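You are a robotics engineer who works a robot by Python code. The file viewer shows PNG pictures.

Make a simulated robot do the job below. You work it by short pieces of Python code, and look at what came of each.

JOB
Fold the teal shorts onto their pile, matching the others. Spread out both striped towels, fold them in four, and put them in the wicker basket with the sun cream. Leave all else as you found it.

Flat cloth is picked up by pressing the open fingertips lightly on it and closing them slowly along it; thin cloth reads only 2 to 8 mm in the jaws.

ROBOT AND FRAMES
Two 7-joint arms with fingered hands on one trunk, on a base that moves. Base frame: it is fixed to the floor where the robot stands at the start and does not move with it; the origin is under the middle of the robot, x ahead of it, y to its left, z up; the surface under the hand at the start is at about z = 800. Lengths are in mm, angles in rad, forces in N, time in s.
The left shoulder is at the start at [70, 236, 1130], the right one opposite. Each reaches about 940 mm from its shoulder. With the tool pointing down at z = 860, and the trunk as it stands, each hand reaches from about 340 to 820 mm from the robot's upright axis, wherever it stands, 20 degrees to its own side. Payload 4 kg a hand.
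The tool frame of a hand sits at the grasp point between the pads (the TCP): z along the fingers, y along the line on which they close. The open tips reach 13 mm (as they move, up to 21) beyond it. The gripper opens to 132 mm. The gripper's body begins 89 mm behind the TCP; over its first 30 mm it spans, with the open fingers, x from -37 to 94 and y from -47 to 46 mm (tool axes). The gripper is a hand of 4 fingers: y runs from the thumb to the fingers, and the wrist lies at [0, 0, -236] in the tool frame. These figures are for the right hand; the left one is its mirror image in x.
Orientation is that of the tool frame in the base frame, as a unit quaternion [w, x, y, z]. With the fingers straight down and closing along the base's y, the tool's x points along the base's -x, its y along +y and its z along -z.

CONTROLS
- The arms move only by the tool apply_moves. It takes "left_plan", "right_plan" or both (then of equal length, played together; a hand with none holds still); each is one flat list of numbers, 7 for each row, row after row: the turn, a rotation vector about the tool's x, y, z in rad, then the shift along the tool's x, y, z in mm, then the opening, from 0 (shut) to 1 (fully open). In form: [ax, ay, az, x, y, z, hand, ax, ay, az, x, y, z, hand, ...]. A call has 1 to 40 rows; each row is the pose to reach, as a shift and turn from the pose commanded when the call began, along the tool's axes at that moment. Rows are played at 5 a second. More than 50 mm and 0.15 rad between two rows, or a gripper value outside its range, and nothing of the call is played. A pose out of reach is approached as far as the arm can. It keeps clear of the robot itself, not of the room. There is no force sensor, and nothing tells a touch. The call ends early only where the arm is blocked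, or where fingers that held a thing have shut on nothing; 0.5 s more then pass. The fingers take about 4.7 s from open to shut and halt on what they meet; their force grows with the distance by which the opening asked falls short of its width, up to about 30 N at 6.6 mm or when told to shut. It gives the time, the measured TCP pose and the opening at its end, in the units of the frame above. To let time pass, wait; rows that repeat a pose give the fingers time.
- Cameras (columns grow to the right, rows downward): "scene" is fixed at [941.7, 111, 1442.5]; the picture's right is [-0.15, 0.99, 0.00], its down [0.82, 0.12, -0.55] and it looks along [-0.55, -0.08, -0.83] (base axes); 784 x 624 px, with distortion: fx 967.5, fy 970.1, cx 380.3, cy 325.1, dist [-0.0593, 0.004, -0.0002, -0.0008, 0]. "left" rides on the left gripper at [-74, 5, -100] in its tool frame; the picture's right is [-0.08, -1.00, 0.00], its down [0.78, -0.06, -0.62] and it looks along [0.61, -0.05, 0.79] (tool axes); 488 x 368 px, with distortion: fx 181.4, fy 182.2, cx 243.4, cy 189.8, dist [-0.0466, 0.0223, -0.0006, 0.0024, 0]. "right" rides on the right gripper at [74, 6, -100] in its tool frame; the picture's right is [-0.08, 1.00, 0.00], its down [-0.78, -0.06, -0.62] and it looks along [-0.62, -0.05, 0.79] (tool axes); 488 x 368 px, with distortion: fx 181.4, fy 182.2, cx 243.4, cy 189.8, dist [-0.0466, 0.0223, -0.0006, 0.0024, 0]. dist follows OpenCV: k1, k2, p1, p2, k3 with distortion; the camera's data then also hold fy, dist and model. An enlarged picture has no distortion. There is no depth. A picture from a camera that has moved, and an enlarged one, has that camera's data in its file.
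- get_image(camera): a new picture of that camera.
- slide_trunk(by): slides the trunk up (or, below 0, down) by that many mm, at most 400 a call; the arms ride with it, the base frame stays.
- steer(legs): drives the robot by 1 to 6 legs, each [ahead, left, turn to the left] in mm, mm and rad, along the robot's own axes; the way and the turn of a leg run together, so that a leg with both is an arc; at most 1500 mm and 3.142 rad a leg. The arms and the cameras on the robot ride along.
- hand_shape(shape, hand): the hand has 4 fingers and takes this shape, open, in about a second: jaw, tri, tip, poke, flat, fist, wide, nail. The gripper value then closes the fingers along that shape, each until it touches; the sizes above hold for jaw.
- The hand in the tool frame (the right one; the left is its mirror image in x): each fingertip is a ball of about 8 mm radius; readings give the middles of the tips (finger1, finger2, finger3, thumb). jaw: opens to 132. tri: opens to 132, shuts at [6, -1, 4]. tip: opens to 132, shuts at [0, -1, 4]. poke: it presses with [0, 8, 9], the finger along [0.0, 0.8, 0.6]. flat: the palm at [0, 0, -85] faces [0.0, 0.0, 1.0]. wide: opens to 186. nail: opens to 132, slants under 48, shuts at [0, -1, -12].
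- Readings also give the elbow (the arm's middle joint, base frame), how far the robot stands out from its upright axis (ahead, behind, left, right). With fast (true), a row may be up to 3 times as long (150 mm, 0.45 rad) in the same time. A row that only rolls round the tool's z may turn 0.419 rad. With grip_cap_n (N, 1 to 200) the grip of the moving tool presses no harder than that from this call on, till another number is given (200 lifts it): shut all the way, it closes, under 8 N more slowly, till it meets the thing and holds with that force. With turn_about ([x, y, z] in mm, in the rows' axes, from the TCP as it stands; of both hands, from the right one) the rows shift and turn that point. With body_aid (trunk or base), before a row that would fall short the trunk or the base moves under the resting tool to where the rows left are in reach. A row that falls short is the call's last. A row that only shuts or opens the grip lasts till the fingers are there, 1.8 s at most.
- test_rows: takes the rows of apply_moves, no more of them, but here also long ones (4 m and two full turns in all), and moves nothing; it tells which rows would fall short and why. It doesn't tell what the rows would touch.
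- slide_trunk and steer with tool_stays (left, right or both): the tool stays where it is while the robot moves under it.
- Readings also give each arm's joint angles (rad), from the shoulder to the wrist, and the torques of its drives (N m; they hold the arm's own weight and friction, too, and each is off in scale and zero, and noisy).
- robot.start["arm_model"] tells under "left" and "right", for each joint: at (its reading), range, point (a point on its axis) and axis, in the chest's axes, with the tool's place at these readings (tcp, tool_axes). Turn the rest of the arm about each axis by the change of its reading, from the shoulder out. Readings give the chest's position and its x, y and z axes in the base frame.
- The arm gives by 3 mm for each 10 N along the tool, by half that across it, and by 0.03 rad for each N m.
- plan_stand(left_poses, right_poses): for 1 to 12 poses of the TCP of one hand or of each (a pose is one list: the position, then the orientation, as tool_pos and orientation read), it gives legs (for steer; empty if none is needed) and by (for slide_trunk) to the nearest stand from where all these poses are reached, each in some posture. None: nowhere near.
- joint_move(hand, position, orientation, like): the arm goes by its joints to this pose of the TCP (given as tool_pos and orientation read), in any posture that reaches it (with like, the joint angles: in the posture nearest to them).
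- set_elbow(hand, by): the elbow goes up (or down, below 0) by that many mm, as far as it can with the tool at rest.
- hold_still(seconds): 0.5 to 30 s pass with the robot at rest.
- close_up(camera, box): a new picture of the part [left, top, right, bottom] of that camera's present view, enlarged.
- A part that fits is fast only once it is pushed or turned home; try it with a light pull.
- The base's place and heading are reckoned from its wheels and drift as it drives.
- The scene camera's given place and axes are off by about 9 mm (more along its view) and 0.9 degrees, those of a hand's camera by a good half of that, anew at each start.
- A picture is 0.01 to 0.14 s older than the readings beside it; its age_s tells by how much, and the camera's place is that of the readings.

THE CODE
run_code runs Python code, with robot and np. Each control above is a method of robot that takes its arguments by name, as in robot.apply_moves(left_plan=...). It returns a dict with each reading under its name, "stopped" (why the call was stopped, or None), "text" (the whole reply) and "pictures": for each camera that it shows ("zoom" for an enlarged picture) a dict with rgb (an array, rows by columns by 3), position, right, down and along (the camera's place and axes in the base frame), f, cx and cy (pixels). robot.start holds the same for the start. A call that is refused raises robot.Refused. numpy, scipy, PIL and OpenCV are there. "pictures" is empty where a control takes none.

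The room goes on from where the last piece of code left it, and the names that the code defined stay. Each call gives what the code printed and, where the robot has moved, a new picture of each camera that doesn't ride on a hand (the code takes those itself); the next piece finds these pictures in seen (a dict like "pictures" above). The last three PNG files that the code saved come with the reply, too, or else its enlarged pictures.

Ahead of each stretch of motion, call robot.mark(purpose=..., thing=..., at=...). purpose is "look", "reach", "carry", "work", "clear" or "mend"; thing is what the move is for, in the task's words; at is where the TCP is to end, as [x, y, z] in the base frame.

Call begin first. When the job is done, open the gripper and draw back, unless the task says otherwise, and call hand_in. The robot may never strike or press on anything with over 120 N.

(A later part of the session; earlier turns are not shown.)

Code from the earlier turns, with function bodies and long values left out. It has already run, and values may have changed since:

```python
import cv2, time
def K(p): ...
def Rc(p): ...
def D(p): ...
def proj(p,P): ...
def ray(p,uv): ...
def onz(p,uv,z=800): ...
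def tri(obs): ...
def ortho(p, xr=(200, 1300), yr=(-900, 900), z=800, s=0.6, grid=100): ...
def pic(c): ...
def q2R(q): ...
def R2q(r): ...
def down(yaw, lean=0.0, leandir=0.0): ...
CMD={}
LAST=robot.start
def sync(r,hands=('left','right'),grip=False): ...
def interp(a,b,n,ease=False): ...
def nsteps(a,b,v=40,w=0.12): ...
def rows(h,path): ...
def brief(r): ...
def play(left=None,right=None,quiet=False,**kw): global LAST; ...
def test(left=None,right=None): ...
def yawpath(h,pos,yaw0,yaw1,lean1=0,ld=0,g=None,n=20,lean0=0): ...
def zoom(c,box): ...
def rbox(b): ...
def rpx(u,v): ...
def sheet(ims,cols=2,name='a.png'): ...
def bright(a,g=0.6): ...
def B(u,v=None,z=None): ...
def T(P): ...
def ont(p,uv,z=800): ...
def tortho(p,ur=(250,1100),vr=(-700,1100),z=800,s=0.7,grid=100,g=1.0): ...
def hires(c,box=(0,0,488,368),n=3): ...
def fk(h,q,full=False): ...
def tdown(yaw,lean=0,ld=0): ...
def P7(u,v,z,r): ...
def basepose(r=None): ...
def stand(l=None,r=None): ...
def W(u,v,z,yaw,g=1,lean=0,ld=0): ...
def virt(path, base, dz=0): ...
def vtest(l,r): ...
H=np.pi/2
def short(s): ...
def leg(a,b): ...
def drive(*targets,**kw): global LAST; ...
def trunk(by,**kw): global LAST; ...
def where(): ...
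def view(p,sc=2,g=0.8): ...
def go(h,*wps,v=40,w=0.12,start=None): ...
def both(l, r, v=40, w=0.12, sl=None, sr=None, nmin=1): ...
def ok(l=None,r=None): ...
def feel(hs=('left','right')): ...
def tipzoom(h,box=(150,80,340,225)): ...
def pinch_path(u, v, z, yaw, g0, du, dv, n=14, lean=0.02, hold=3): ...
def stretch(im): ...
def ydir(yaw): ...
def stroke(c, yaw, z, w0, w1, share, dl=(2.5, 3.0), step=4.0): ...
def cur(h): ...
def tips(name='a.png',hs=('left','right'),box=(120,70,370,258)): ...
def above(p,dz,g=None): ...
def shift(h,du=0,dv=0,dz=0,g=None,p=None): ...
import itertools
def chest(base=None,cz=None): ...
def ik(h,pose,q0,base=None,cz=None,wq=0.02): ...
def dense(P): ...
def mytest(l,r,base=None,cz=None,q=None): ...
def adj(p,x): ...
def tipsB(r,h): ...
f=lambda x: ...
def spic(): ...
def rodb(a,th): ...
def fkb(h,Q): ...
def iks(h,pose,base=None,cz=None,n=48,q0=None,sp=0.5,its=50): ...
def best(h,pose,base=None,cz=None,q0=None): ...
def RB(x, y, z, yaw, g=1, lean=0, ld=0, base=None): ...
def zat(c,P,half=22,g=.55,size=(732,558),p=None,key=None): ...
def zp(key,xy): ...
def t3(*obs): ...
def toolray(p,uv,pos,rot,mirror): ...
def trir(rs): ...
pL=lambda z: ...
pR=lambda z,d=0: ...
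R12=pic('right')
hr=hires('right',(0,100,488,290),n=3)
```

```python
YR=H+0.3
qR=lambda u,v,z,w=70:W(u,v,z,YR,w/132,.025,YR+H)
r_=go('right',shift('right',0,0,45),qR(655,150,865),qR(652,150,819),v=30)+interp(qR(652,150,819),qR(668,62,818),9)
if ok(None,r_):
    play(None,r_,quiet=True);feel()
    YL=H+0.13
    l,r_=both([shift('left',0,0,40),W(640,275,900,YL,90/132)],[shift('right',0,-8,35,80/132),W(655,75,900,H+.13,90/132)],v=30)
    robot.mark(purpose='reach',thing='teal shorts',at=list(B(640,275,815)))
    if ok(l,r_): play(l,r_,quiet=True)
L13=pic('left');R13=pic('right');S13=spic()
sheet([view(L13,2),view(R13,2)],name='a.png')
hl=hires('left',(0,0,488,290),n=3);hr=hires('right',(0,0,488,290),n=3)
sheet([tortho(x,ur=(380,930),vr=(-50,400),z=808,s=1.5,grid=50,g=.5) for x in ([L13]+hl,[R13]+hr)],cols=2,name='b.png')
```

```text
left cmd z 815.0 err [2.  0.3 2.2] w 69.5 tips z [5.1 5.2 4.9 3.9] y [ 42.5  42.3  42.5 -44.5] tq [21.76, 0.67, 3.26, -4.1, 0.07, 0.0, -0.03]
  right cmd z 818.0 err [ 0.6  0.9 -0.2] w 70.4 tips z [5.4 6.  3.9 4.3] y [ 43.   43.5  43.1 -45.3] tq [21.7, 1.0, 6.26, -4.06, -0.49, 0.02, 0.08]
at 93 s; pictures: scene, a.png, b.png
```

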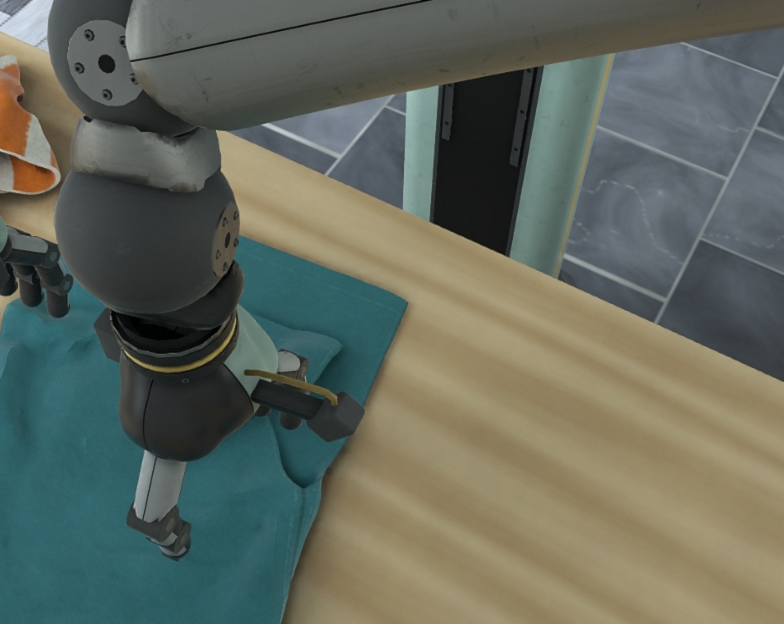

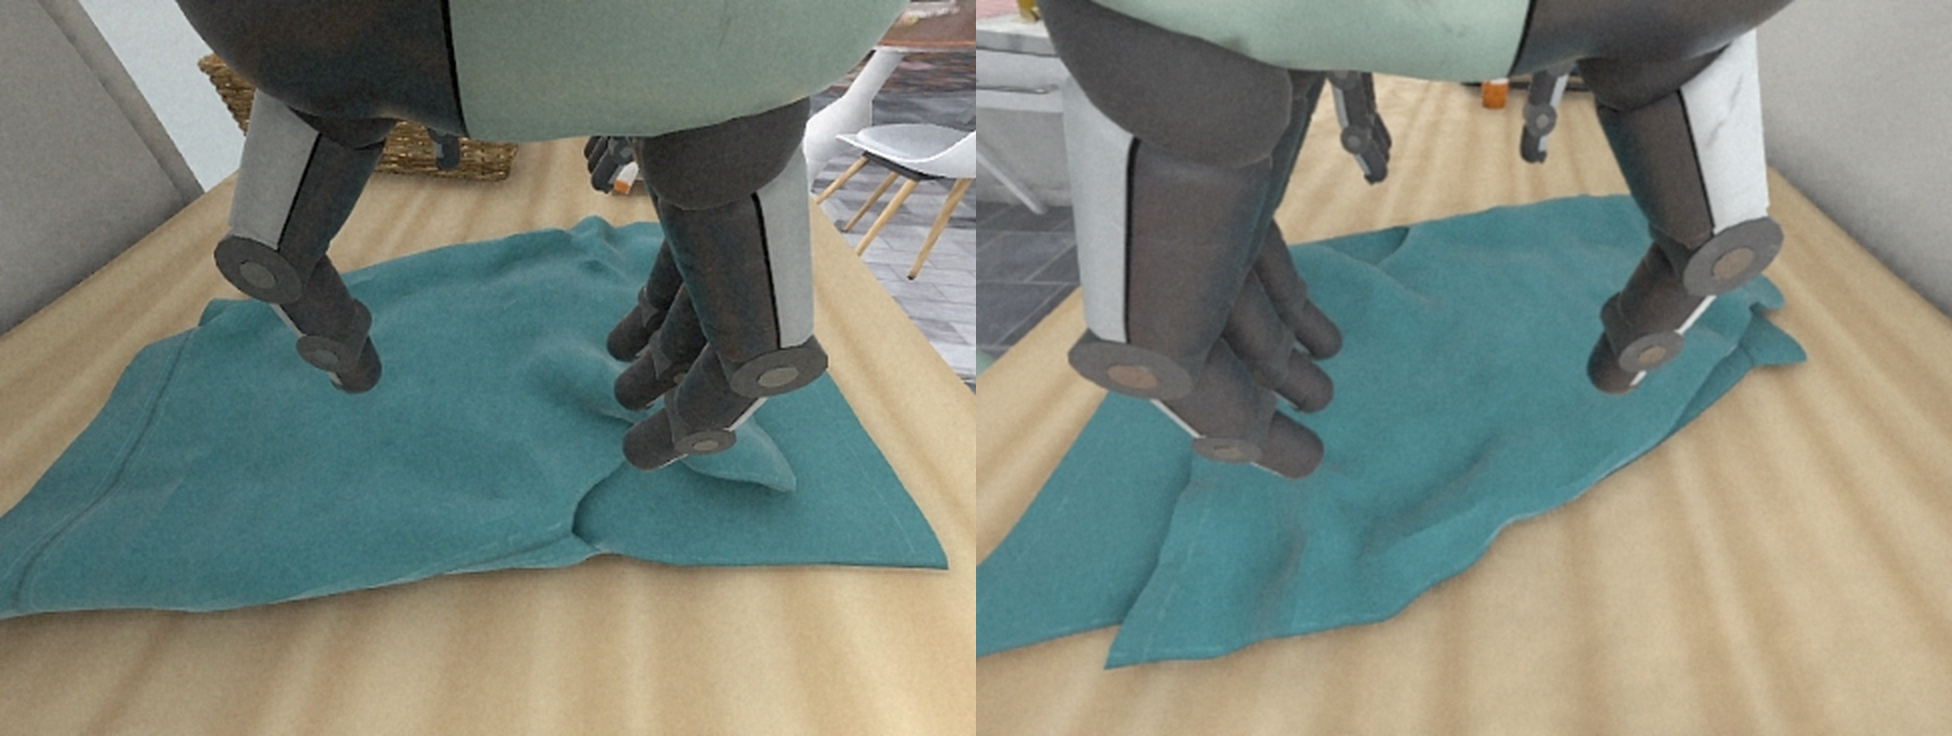

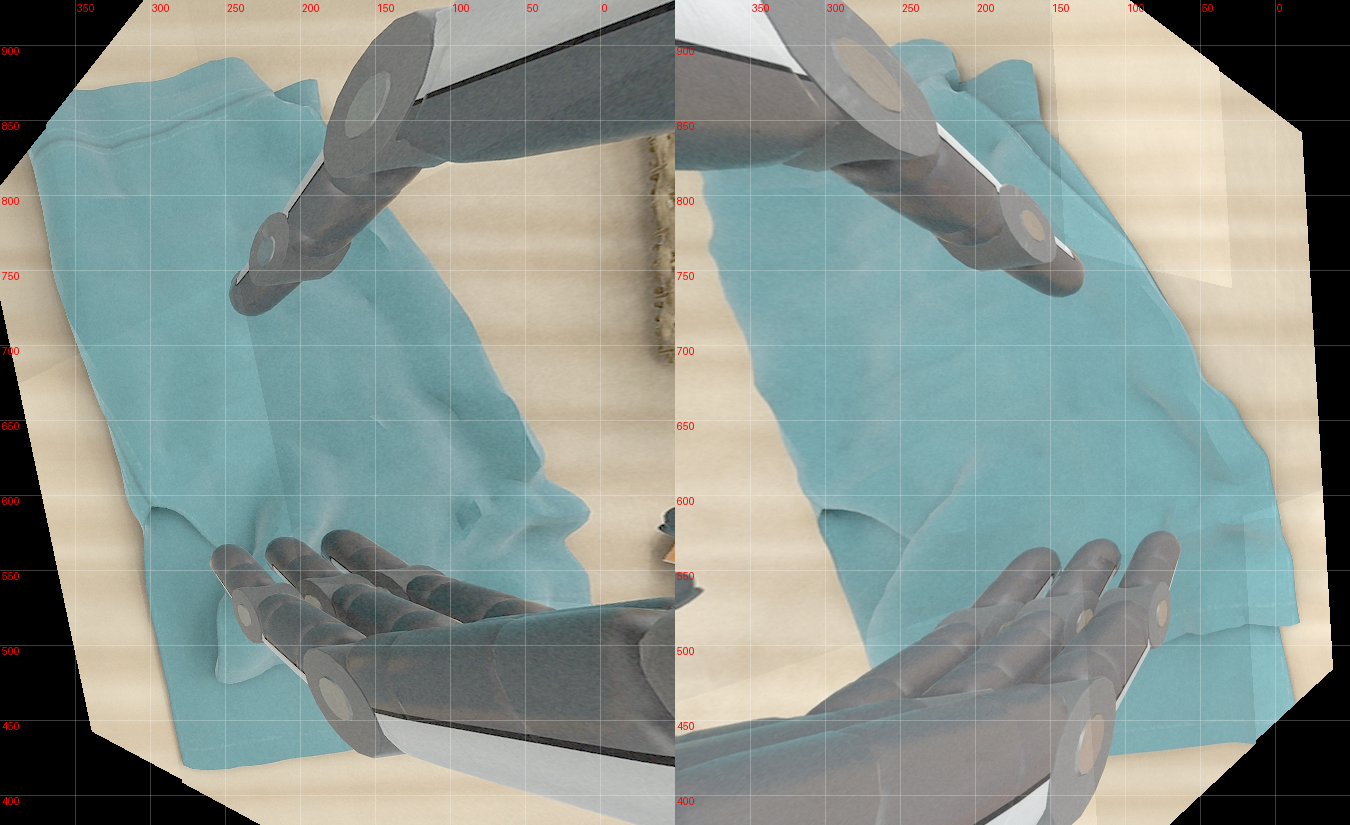

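```python
def tipat(u,v,z,rot,tip,g):
    # pose that puts the tool point 'tip' at (u,v,z)
    return (B(u,v,z)-rot.apply(tip),rot,g)
rotT=tdown(H+.1,0.18,np.pi+.1); TT=[0,-35,4]
th=lambda u,v,z: tipat(u,v,z,rotT,TT,50/132)
r_=go('right',th(528,-6,880),th(528,-6,830),v=30)
robot.mark(purpose='mend',thing='teal shorts',at=list(r_[-1][0]))
if ok(None,r_): play(None,r_,quiet=True);feel(['right'])
R14=pic('right');hr=hires('right',(100,40,400,265),n=2)
im=tortho([R14]+hr,ur=(410,620),vr=(-50,90),z=806,s=4,grid=10,g=.5)
sheet([im,view(R14,2)],name='a.png')
print(T(tipsB(LAST,'right')))
```

```text
right cmd z 840.2 err [1.3 0.7 0.6] w 49.6 tips z [4.9 5.6 5.2 3.4] y [ 33.3  33.   33.4 -33.7] tq [16.71, -2.42, 6.49, -2.88, -0.07, 0.3, 0.02]
[[464.49101998 -34.21734388 841.87658349]
 [462.42983566 -11.70980421 841.16793893]
 [459.82900746  11.24485765 841.66712971]
 [528.21020167  -5.97441012 831.45101024]]
at 96 s; pictures: scene, a.png
```

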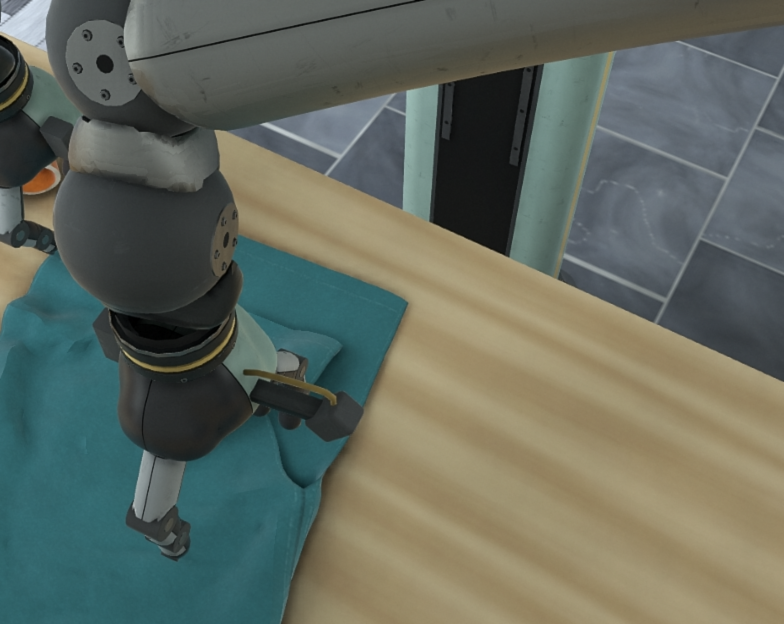

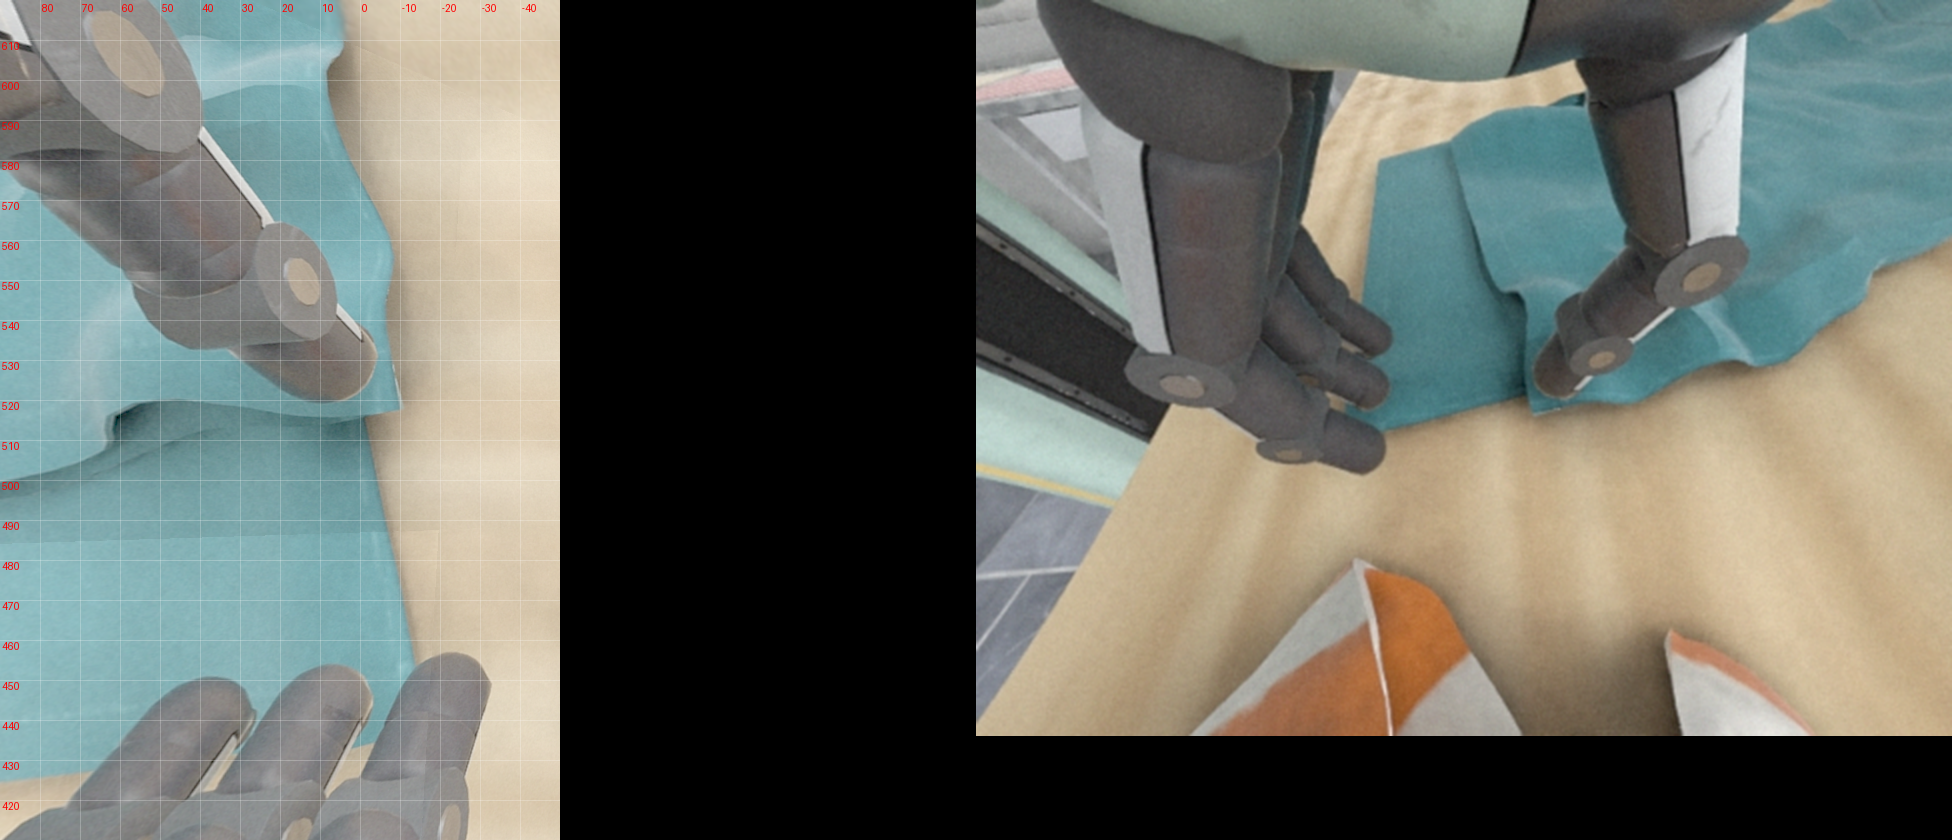

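```python
r_=go('right',th(546,-3,822),v=20)+interp(th(546,-3,822),th(546,-3,807.5),3)
play(None,r_,quiet=True);feel(['right'])
a=view(pic('right'),2)
play(None,interp(CMD['right'],th(470,-20,807.5),9),quiet=True);feel(['right'])
sheet([a,view(pic('right'),2)],name='a.png')
```

```text
right cmd z 817.7 err [1.7 0.5 1.5] w 49.1 tips z [4.9 5.6 5.2 3.7] y [ 33.3  33.   33.4 -33.3] tq [15.8, -1.36, 5.88, -1.6, 0.14, 0.21, 0.08]
  right cmd z 817.7 err [2.1 0.8 1.3] w 49.1 tips z [4.9 5.6 5.2 2.7] y [ 33.3  33.   33.4 -32.5] tq [13.21, -2.46, 4.49, -1.16, -0.43, 0.82, 0.06]
at 99 s; pictures: scene, a.png
```

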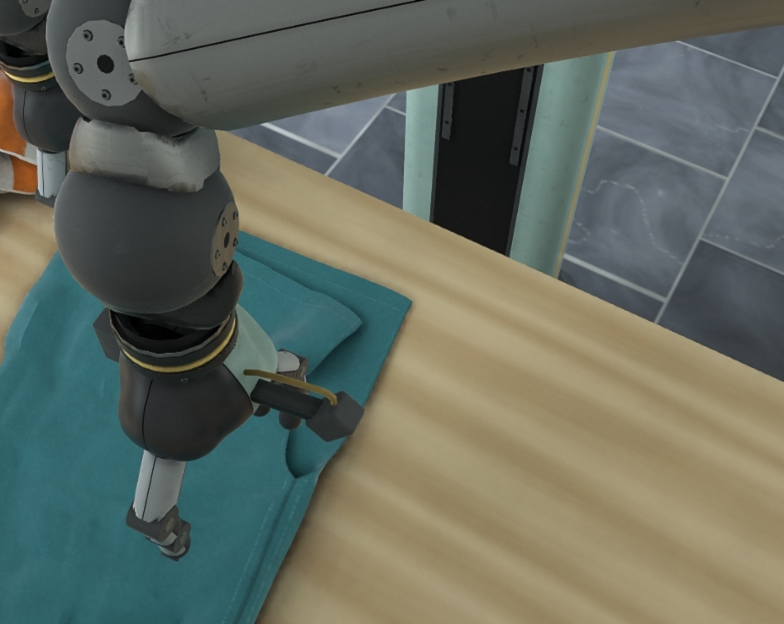

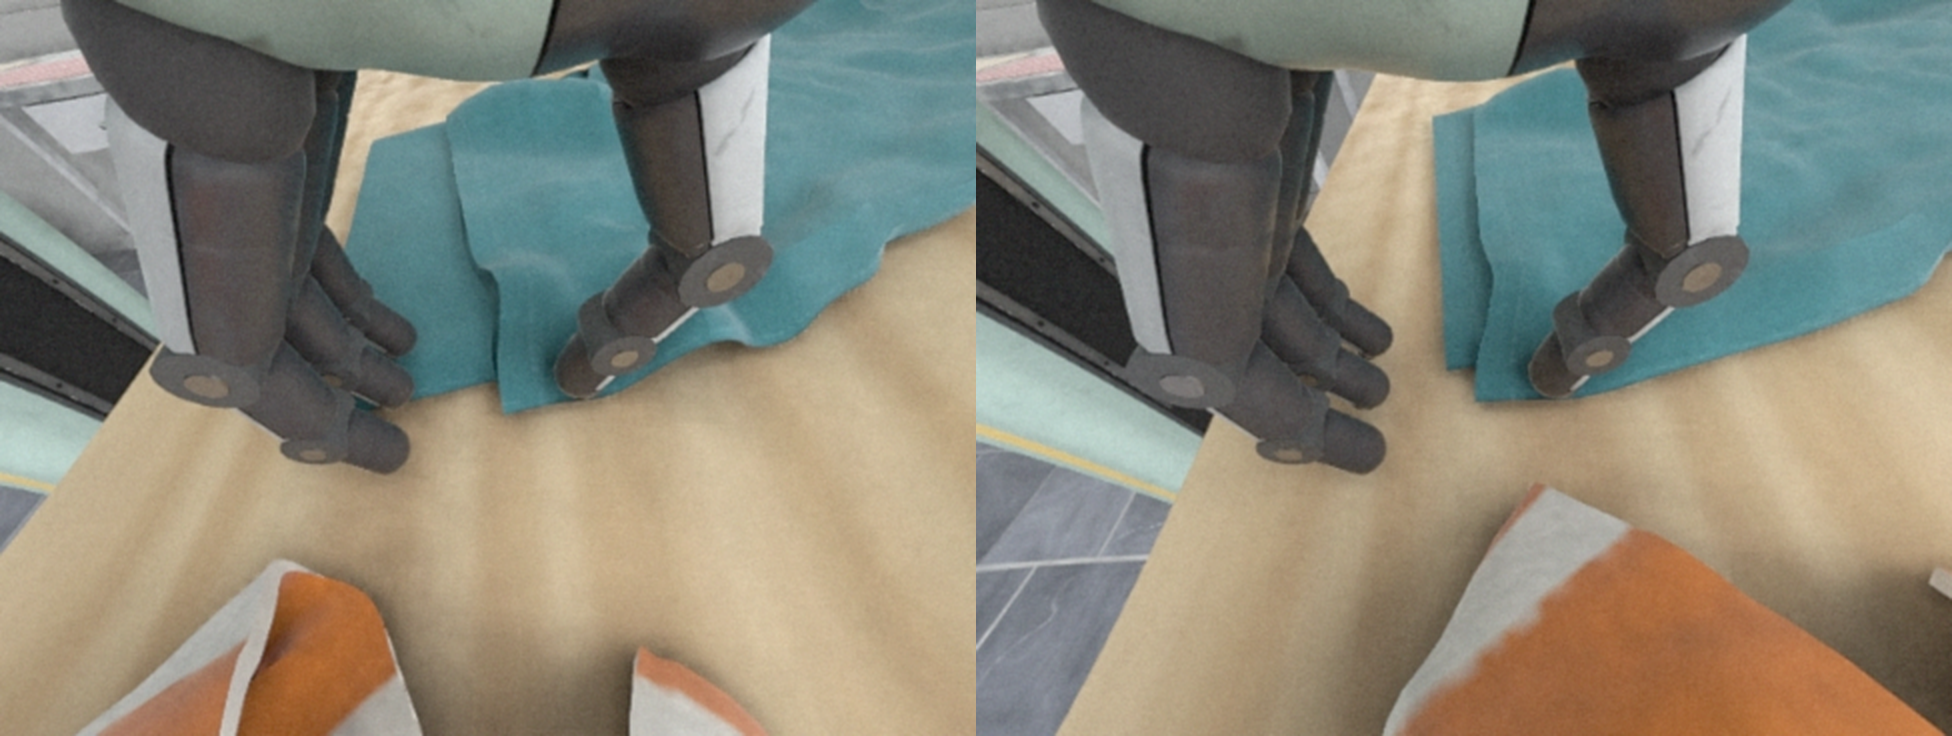

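```python
r_=interp(CMD['right'],th(459,-19,807.5),2)+[th(459,-19,820),th(462,-15,845)]
r_+=go('right',W(645,60,900,H+.13,90/132),start=r_[-1],v=30)
robot.mark(purpose='reach',thing='teal shorts',at=list(B(645,60,815)))
if ok(None,r_): play(None,r_,quiet=True)
L15=pic('left');R15=pic('right');S15=spic()
sheet([view(L15,2),view(R15,2)],name='a.png')
hl=hires('left',(0,0,488,290),n=3);hr=hires('right',(0,0,488,290),n=3)
sheet([tortho(x,ur=(380,930),vr=(-50,400),z=808,s=1.5,grid=50,g=.5) for x in ([L15]+hl,[R15]+hr)],cols=2,name='b.png')
```

```text
at 102 s; pictures: scene, a.png, b.png
```

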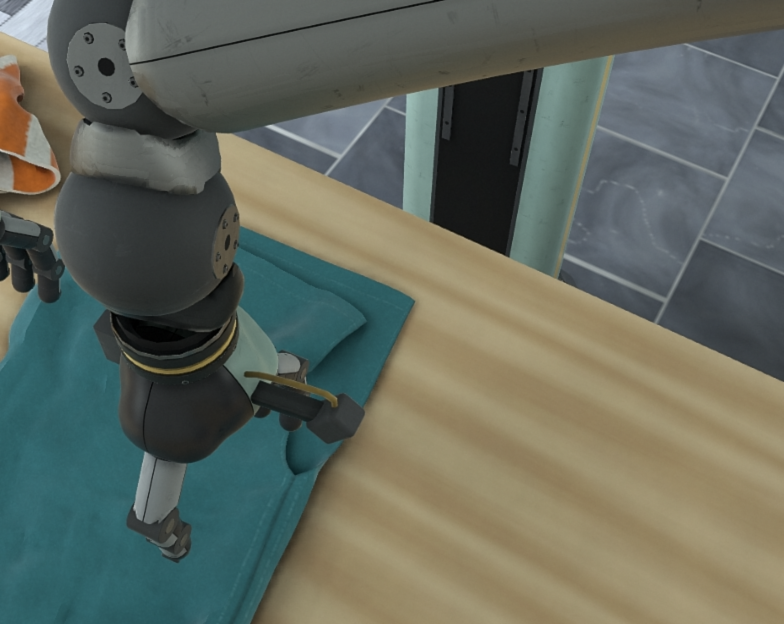

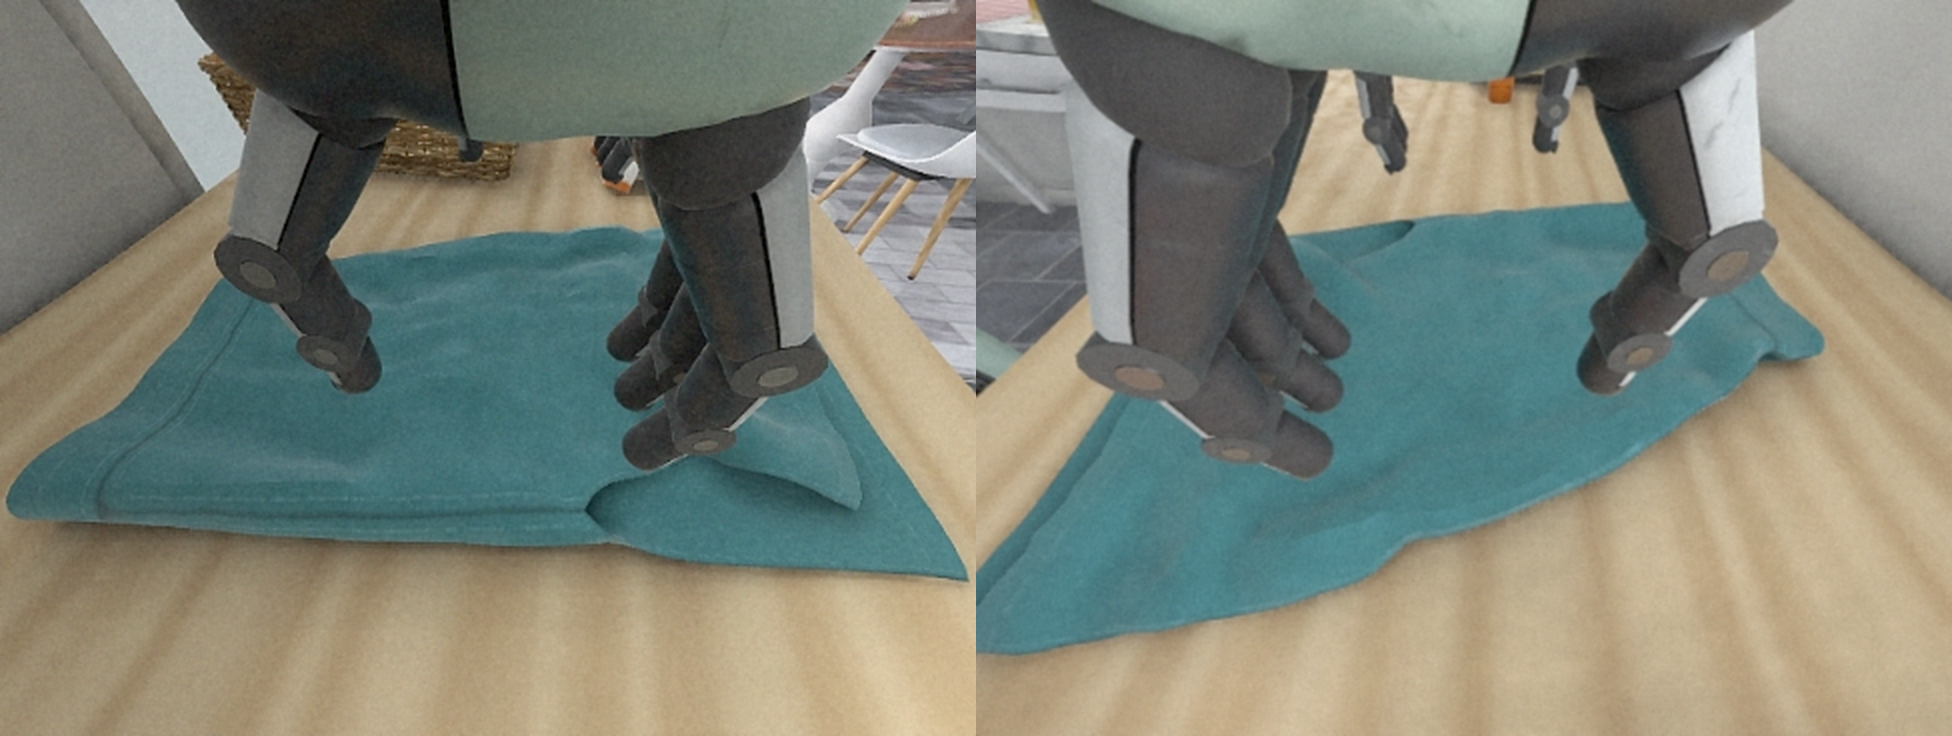

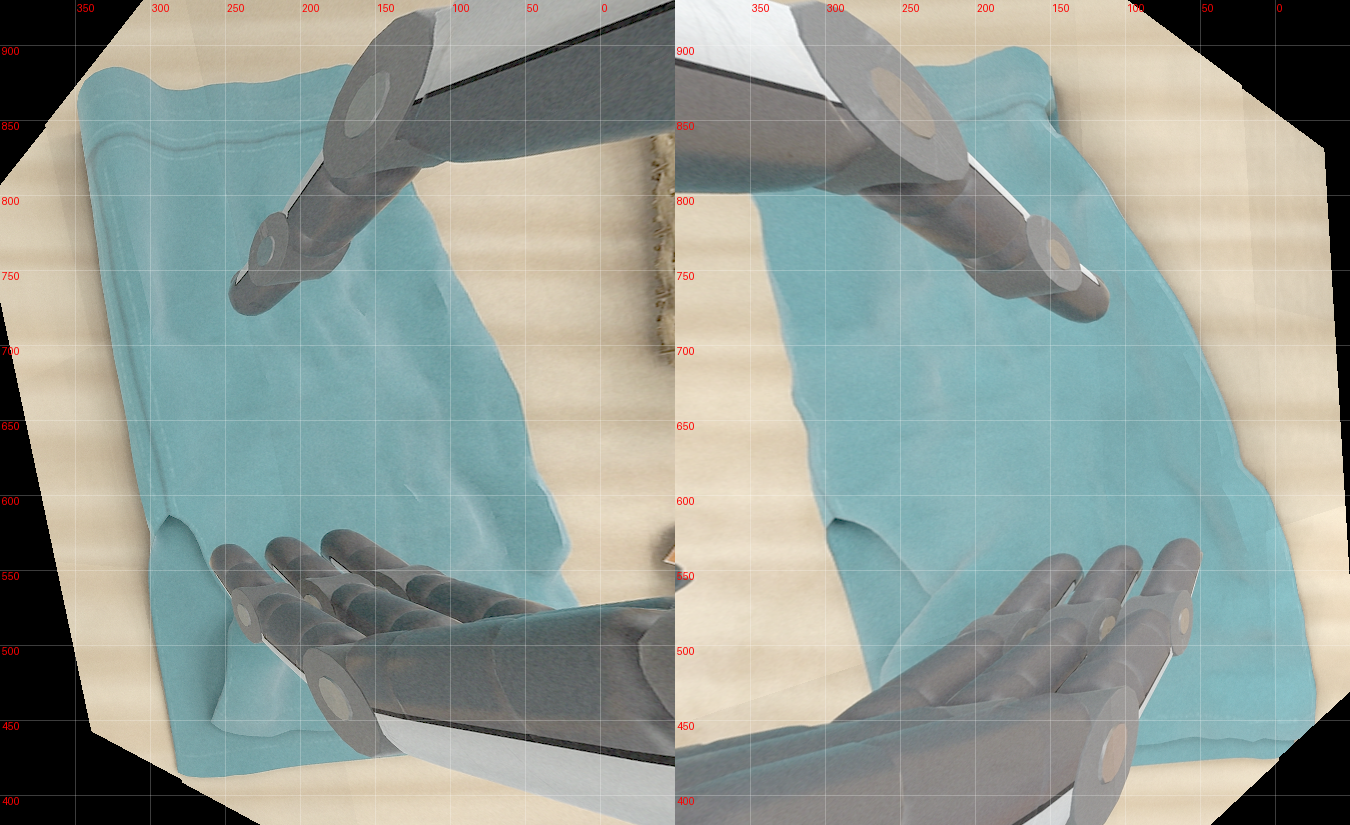

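```python
for b,dz in [((250,600,0.87),120),((240,640,0.8),120),((260,640,0.9),60),((260,660,0.75),120)]:
    l=[W(673,1000,1210,np.pi,0),W(673,995,1070,np.pi,0),W(673,885,960,np.pi,0,.15,H),W(673,775,860,np.pi,0,.26,H)]
    r_=[W(864,1000,1210,np.pi,0),W(864,995,1070,np.pi,0),W(864,885,960,np.pi,0,.15,H),W(864,775,860,np.pi,0,.26,H)]
    print(b,dz,short(vtest(virt(l,b,dz),virt(r_,b,dz))),mytest(l,r_,b,1129+dz)[0])
YS=H+.13
sl=stroke((626,263),YS,813,92,45,0.5,dl=(2,2.5)); sr=stroke((652,72),YS,813,92,45,0.5,dl=(2,2.5))
l,r_=both([above(sl[0],35),above(sl[0],12)],[above(sr[0],35),above(sr[0],12)],v=28)
l2,r2=both([sl[0]],[sr[0]],v=6,sl=l[-1],sr=r_[-1])
robot.mark(purpose='reach',thing='teal shorts',at=list(sl[0][0]))
if ok(l+l2+sl,r_+r2+sr):
    play(l+l2+sl,r_+r2+sr,quiet=True,grip_cap_n=14);feel()
sheet([view(pic('left'),2),view(pic('right'),2)],name='a.png')
```

```text
(250, 600, 0.87) 120 left hand would fall short: row 1, 2, 4 (row 1: the arm would meet the other arm; short by 25.0 mm and 0.07 rad | right hand would fall short: row 1, 2 (row 1: joint 3, 5 at its end (1 is at the shoulder); short by 56.0 mm and 0.14 rad [ 93.  98. 116. 405.]
(240, 640, 0.8) 120 left hand would fall short: row 1, 4 (row 1: the arm would meet the robot's body; short by 9.0 mm and 0.017 rad | right hand would fall short: row 1, 2 (row 1: joint 3, 5 at its end (1 is at the shoulder); short by 47.0 mm and 0.14 rad [102.  69. 111. 403.]
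(260, 640, 0.9) 60 left hand would fall short: row 1, 2, 3, 4 (row 1: the arm would meet the robot's body; short by 57.0 mm and 0.122 rad | right hand would fall short: row 1, 2 (row 1: joint 3, 5 at its end (1 is at the shoulder); short by 62.0 mm and 0.122 rad [102. 118. 135. 381.]
(260, 660, 0.75) 120 left hand would fall short: row 4 (row 4: the arm would meet the robot's body; short by 96.0 mm and 0.07 rad | right hand would fall short: row 1 (row 1: joint 3, 5 at its end (1 is at the shoulder); short by 29.0 mm and 0.087 rad [113.  59. 116. 385.]
  left cmd z 813.0 err [ 1.1 -0.   1. ] w 35.4 tips z [3.8 3.6 3.4 1. ] y [ 25.4  26.5  25.2 -20.6] tq [19.45, 0.72, 6.46, -3.43, 0.04, -0.08, 0.02]
  right cmd z 813.0 err [0.2 0.8 1. ] w 35.2 tips z [4.  3.9 4.2 0.3] y [ 25.   24.5  24.9 -19.1] tq [21.33, 0.21, 6.27, -4.09, -0.06, -0.2, 0.01]
at 106 s; pictures: scene, a.png
```

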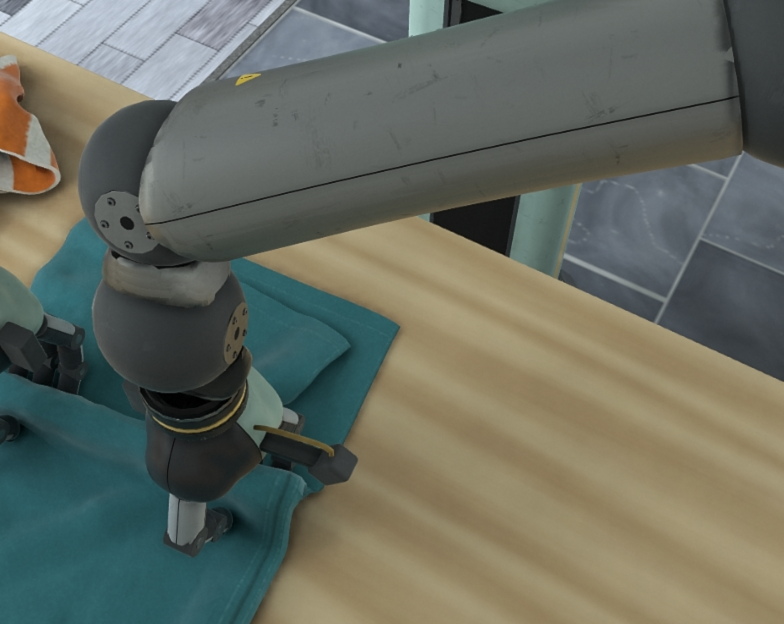

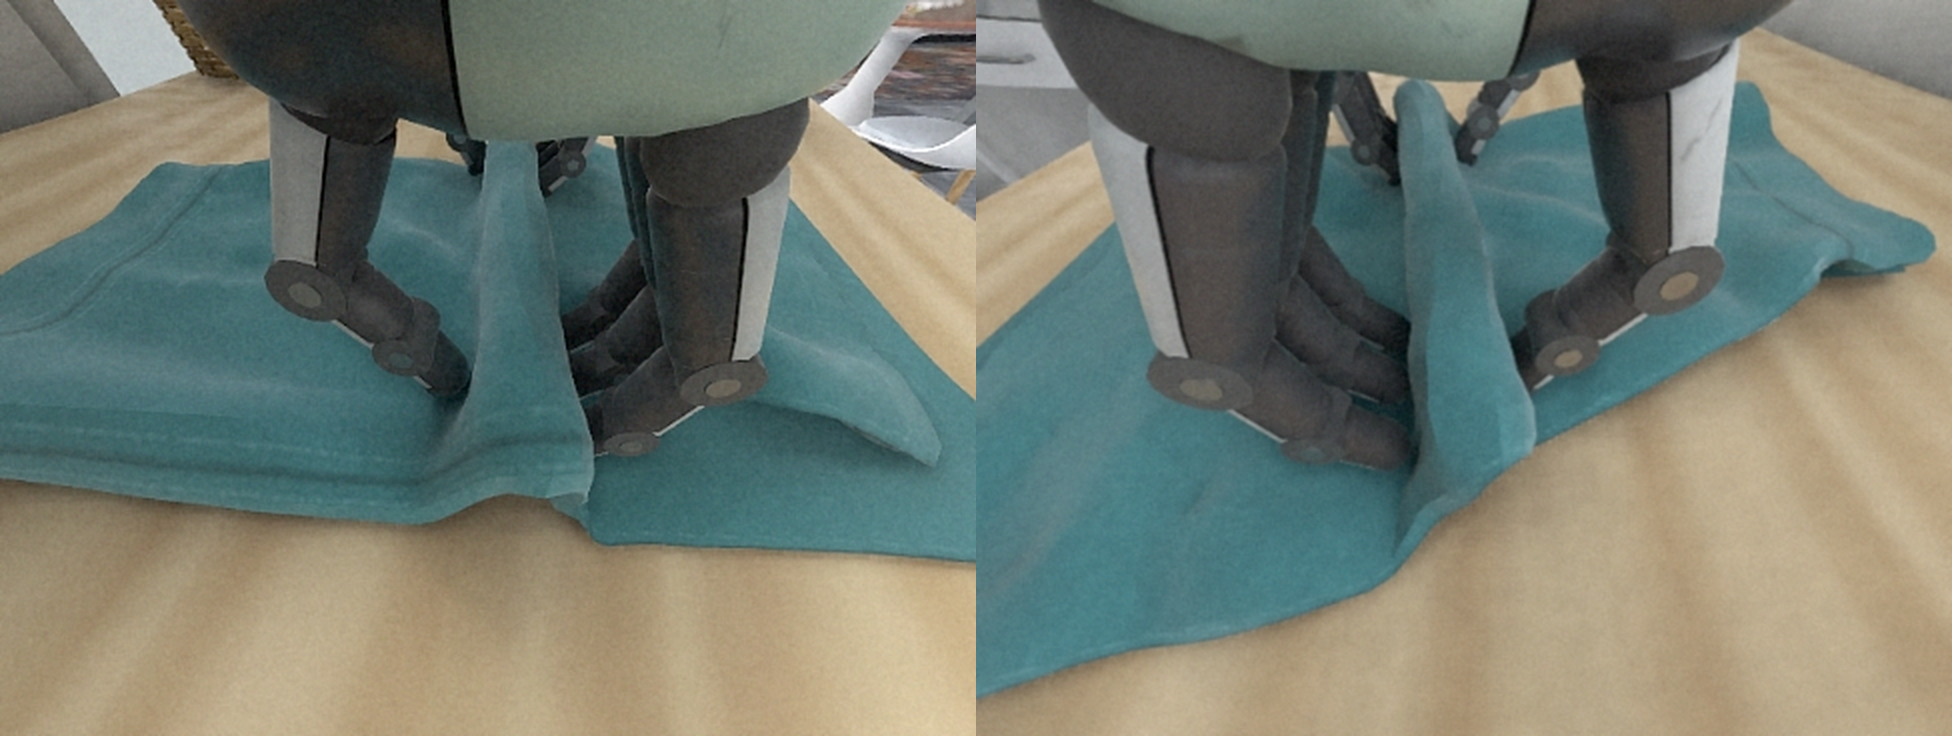

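```python
sl=stroke((626,263),YS,813,45,0,0.5,dl=(2.5,2),step=5); sr=stroke((652,72),YS,813,45,0,0.5,dl=(2.5,2),step=5)
r=play(sl[2:]+[sl[-1]]*2,sr[2:]+[sr[-1]]*2,quiet=True);feel()
sheet([view(pic('left'),2),view(pic('right'),2)],name='a.png')
def margins(h,ps,b,cz,q0=None): return [ (best(h,p,b,cz,q0) or [-1])[0] for p in ps]
t0=time.time()
l=[W(673,990,1065,np.pi,0),W(673,775,860,np.pi,0,.2,H)]
r_=[W(864,990,1065,np.pi,0),W(864,775,860,np.pi,0,.2,H)]
for b in itertools.product((200,270),(560,640,720),(0.4,0.7,1.0)):
    print(b,[(cz,margins('left',l,b,cz),margins('right',r_,b,cz)) for cz in (1129,1280)])
print(time.time()-t0)
```

```text
left cmd z 813.0 err [ 0.3 -0.3  2.1] w 11.4 tips z [3.5 5.4 4.3 0.6] y [11.7 16.  12.4 -7.9] tq [18.69, 1.73, 5.17, -2.05, -0.04, -0.27, 0.07]
  right cmd z 813.0 err [0.2 1.9 3.4] w 2.0 tips z [4.5 5.5 6.3 2.8] y [  0.9   8.6   6.1 -15.4] tq [19.54, 0.21, 4.99, -4.11, 0.16, -0.58, 0.08]
(200, 560, 0.4) [(1129, [0.15, 0.34], [-1, 0.41]), (1280, [0.28, 0.32], [-1, 0.47])]
(200, 560, 0.7) [(1129, [0.04, 0.02], [-1, 0.4]), (1280, [0.31, 0.0], [-1, 0.52])]
(200, 560, 1.0) [(1129, [-1, -1], [-1, 0.26]), (1280, [-1, -1], [-1, 0.5])]
(200, 640, 0.4) [(1129, [0.24, 0.21], [-1, 0.43]), (1280, [0.33, 0.18], [-1, 0.47])]
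(200, 640, 0.7) [(1129, [0.18, -1], [-1, 0.36]), (1280, [0.3, -1], [-1, 0.5])]
(200, 640, 1.0) [(1129, [-1, -1], [-1, 0.11]), (1280, [-1, -1], [0.17, 0.48])]
(200, 720, 0.4) [(1129, [0.31, 0.03], [-1, 0.41]), (1280, [0.37, 0.01], [-1, 0.51])]
(200, 720, 0.7) [(1129, [0.13, -1], [-1, 0.29]), (1280, [0.23, -1], [0.22, 0.48])]
(200, 720, 1.0) [(1129, [-1, -1], [-1, 0.0]), (1280, [-1, -1], [0.16, 0.47])]
(270, 560, 0.4) [(1129, [0.18, 0.39], [-1, 0.47]), (1280, [0.28, 0.35], [-1, 0.51])]
(270, 560, 0.7) [(1129, [0.27, 0.17], [-1, 0.42]), (1280, [0.36, 0.13], [-1, 0.46])]
(270, 560, 1.0) [(1129, [0.02, -1], [-1, 0.26]), (1280, [0.11, -1], [0.2, 0.49])]
(270, 640, 0.4) [(1129, [0.25, 0.28], [-1, 0.46]), (1280, [0.35, 0.24], [-1, 0.52])]
(270, 640, 0.7) [(1129, [0.36, 0.01], [-1, 0.37]), (1280, [0.41, -1], [0.24, 0.51])]
(270, 640, 1.0) [(1129, [0.03, -1], [0.05, 0.08]), (1280, [0.11, -1], [0.23, 0.47])]
(270, 720, 0.4) [(1129, [0.35, 0.12], [-1, 0.43]), (1280, [0.41, 0.08], [0.17, 0.52])]
(270, 720, 0.7) [(1129, [0.36, -1], [0.14, 0.28]), (1280, [0.39, -1], [0.29, 0.5])]
(270, 720, 1.0) [(1129, [0.01, -1], [0.05, 0.08]), (1280, [0.04, -1], [0.19, 0.47])]
4.183832168579102
at 110 s; pictures: scene, a.png
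```

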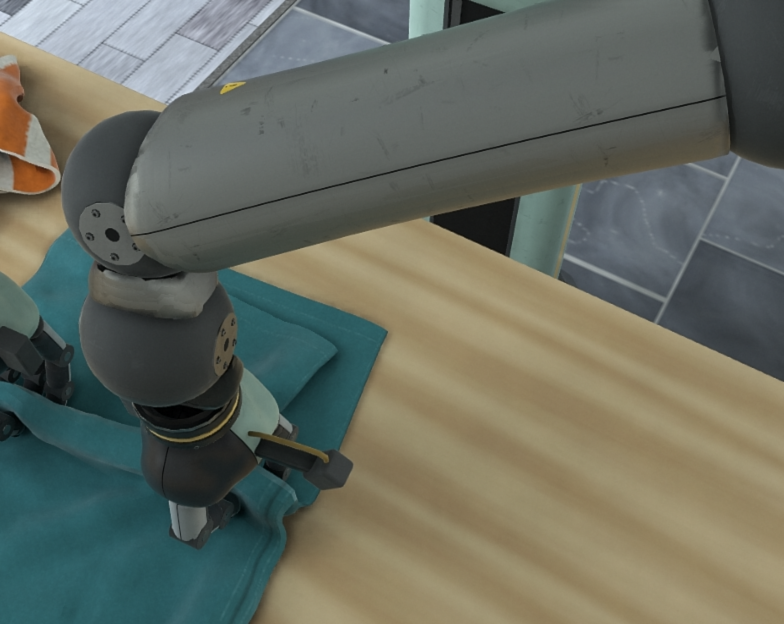

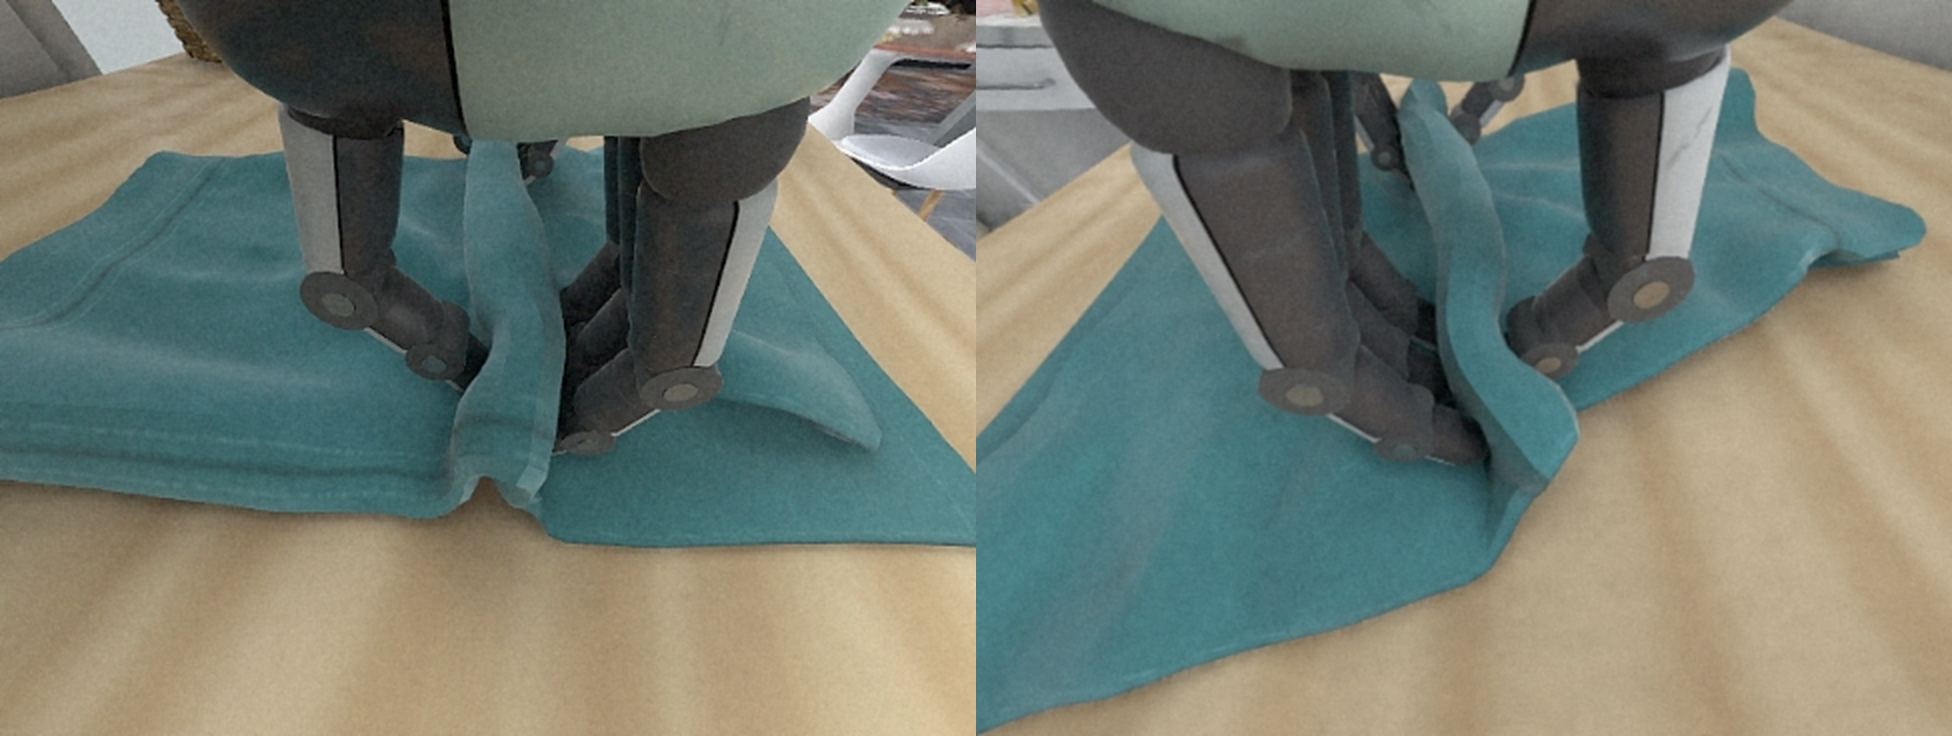

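```python
l=[W(673,990,1200,np.pi,0,.45,H),W(673,990,1065,np.pi,0,.4,H),W(673,880,960,np.pi,0,.3,H),W(673,775,860,np.pi,0,.2,H),W(673,775,960,np.pi,0,.1,H)]
r_=[W(864,990,1200,np.pi,0,.5,H),W(864,990,1065,np.pi,0,.5,H),W(864,880,960,np.pi,0,.5,H),W(864,775,860,np.pi,0,.5,H),W(864,775,960,np.pi,0,.4,H)]
for b in itertools.product((220,270),(540,600,660),(0.4,0.55,0.7)):
  for cz in (1280,):
    w,q=mytest(l,r_,b,cz)
    print(b,cz,margins('left',l,b,cz),margins('right',r_,b,cz),w)
```

```text
(220, 540, 0.4) 1280 [0.11, 0.2, 0.29, 0.34, 0.4] [-1, -1, 0.46, 0.69, 0.59] [  0.  67. 130. 482.]
(220, 540, 0.55) 1280 [0.16, 0.24, 0.31, 0.24, 0.32] [0.15, 0.31, 0.61, 0.7, 0.58] [  0.   0. 114. 483.]
(220, 540, 0.7) 1280 [0.18, 0.23, 0.19, 0.09, 0.17] [0.45, 0.56, 0.65, 0.73, 0.57] [  0.   0. 130. 483.]
(220, 600, 0.4) 1280 [0.17, 0.21, 0.32, 0.27, 0.38] [0.2, 0.26, 0.63, 0.68, 0.57] [  0.   0. 118. 463.]
(220, 600, 0.55) 1280 [0.12, 0.26, 0.25, 0.14, 0.23] [0.48, 0.57, 0.65, 0.68, 0.57] [  0.   0. 135. 463.]
(220, 600, 0.7) 1280 [0.12, 0.2, 0.1, -1, 0.06] [0.49, 0.58, 0.62, 0.74, 0.55] [ 41.   0. 148. 450.]
(220, 660, 0.4) 1280 [0.21, 0.26, 0.28, 0.16, 0.27] [0.43, 0.51, 0.64, 0.71, 0.54] [  0.   0. 137. 450.]
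(220, 660, 0.55) 1280 [0.2, 0.25, 0.15, 0.01, 0.11] [0.51, 0.58, 0.62, 0.71, 0.54] [ 47.   0. 152. 438.]
(220, 660, 0.7) 1280 [0.05, 0.12, 0.0, -1, -1] [0.49, 0.57, 0.63, 0.74, 0.52] [ 85.   0. 159. 423.]
(270, 540, 0.4) 1280 [0.13, 0.16, 0.29, 0.35, 0.4] [0.06, 0.1, 0.55, 0.72, 0.57] [  0.   0. 130. 437.]
(270, 540, 0.55) 1280 [0.12, 0.24, 0.32, 0.3, 0.4] [0.33, 0.41, 0.66, 0.68, 0.59] [  0.   0. 143. 437.]
(270, 540, 0.7) 1280 [0.23, 0.27, 0.28, 0.16, 0.26] [0.51, 0.59, 0.65, 0.74, 0.57] [  0.   0. 156. 437.]
(270, 600, 0.4) 1280 [0.13, 0.23, 0.33, 0.32, 0.43] [0.3, 0.37, 0.67, 0.72, 0.59] [  0.   0. 146. 415.]
(270, 600, 0.55) 1280 [0.25, 0.28, 0.31, 0.19, 0.29] [0.55, 0.61, 0.63, 0.74, 0.58] [  0.   0. 158. 415.]
(270, 600, 0.7) 1280 [0.22, 0.28, 0.18, 0.06, 0.16] [0.5, 0.6, 0.62, 0.72, 0.55] [ 46.   0. 165. 408.]
(270, 660, 0.4) 1280 [0.16, 0.28, 0.33, 0.2, 0.32] [0.52, 0.58, 0.63, 0.68, 0.59] [  0.   0. 155. 401.]
(270, 660, 0.55) 1280 [0.29, 0.26, 0.22, 0.07, 0.18] [0.56, 0.59, 0.64, 0.72, 0.54] [  0.   0. 163. 401.]
(270, 660, 0.7) 1280 [0.16, 0.2, 0.09, -1, 0.03] [0.5, 0.57, 0.62, 0.65, 0.51] [ 51.   0. 168. 390.]
at 110 s; pictures: none, as the robot has not moved
```

```python
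robot.mark(purpose='carry',thing='teal shorts',at=list(B(673,990,1200)))
l=interp(CMD['left'],W(626,263,850,YS,0),4)+interp(W(626,263,850,YS,0),W(626,263,1070,YS+.1,0,.25,YS-H),9)
r_=interp(CMD['right'],W(652,72,850,YS,0),4)+interp(W(652,72,850,YS,0),W(652,72,1070,YS+.1,0,.25,YS-H),9)
l=[(p[0],p[1],0) for p in l];r_=[(p[0],p[1],0) for p in r_]
l=interp(CMD['left'],W(626,263,850,YS,0),4)+interp(W(626,263,850,YS,0),W(626,263,1070,YS,0,.3,YS-H),9)
r_=interp(CMD['right'],W(652,72,850,YS,0),4)+interp(W(652,72,850,YS,0),W(652,72,1070,YS,0,.3,YS-H),9)
if ok(l,r_): r=play(l,r_,quiet=True);feel()
sheet([view(pic('left'),2),view(pic('right'),2)],name='a.png')
```

```text
left cmd z 1070.0 err [-0.3 -0.2  0.6] w 10.4 tips z [4.3 5.  4.3 0.6] y [10.1 14.9 11.1 -7.9] tq [16.19, 2.72, 5.03, -6.06, -0.69, -0.44, 0.01]
  right cmd z 1070.0 err [-0.1  1.1  0.3] w 1.5 tips z [4.3 5.5 5.1 3.4] y [ -1.1   8.6   5.1 -13.9] tq [17.46, 0.41, 5.34, -6.96, -0.47, -0.75, 0.04]
at 113 s; pictures: scene, a.png
```

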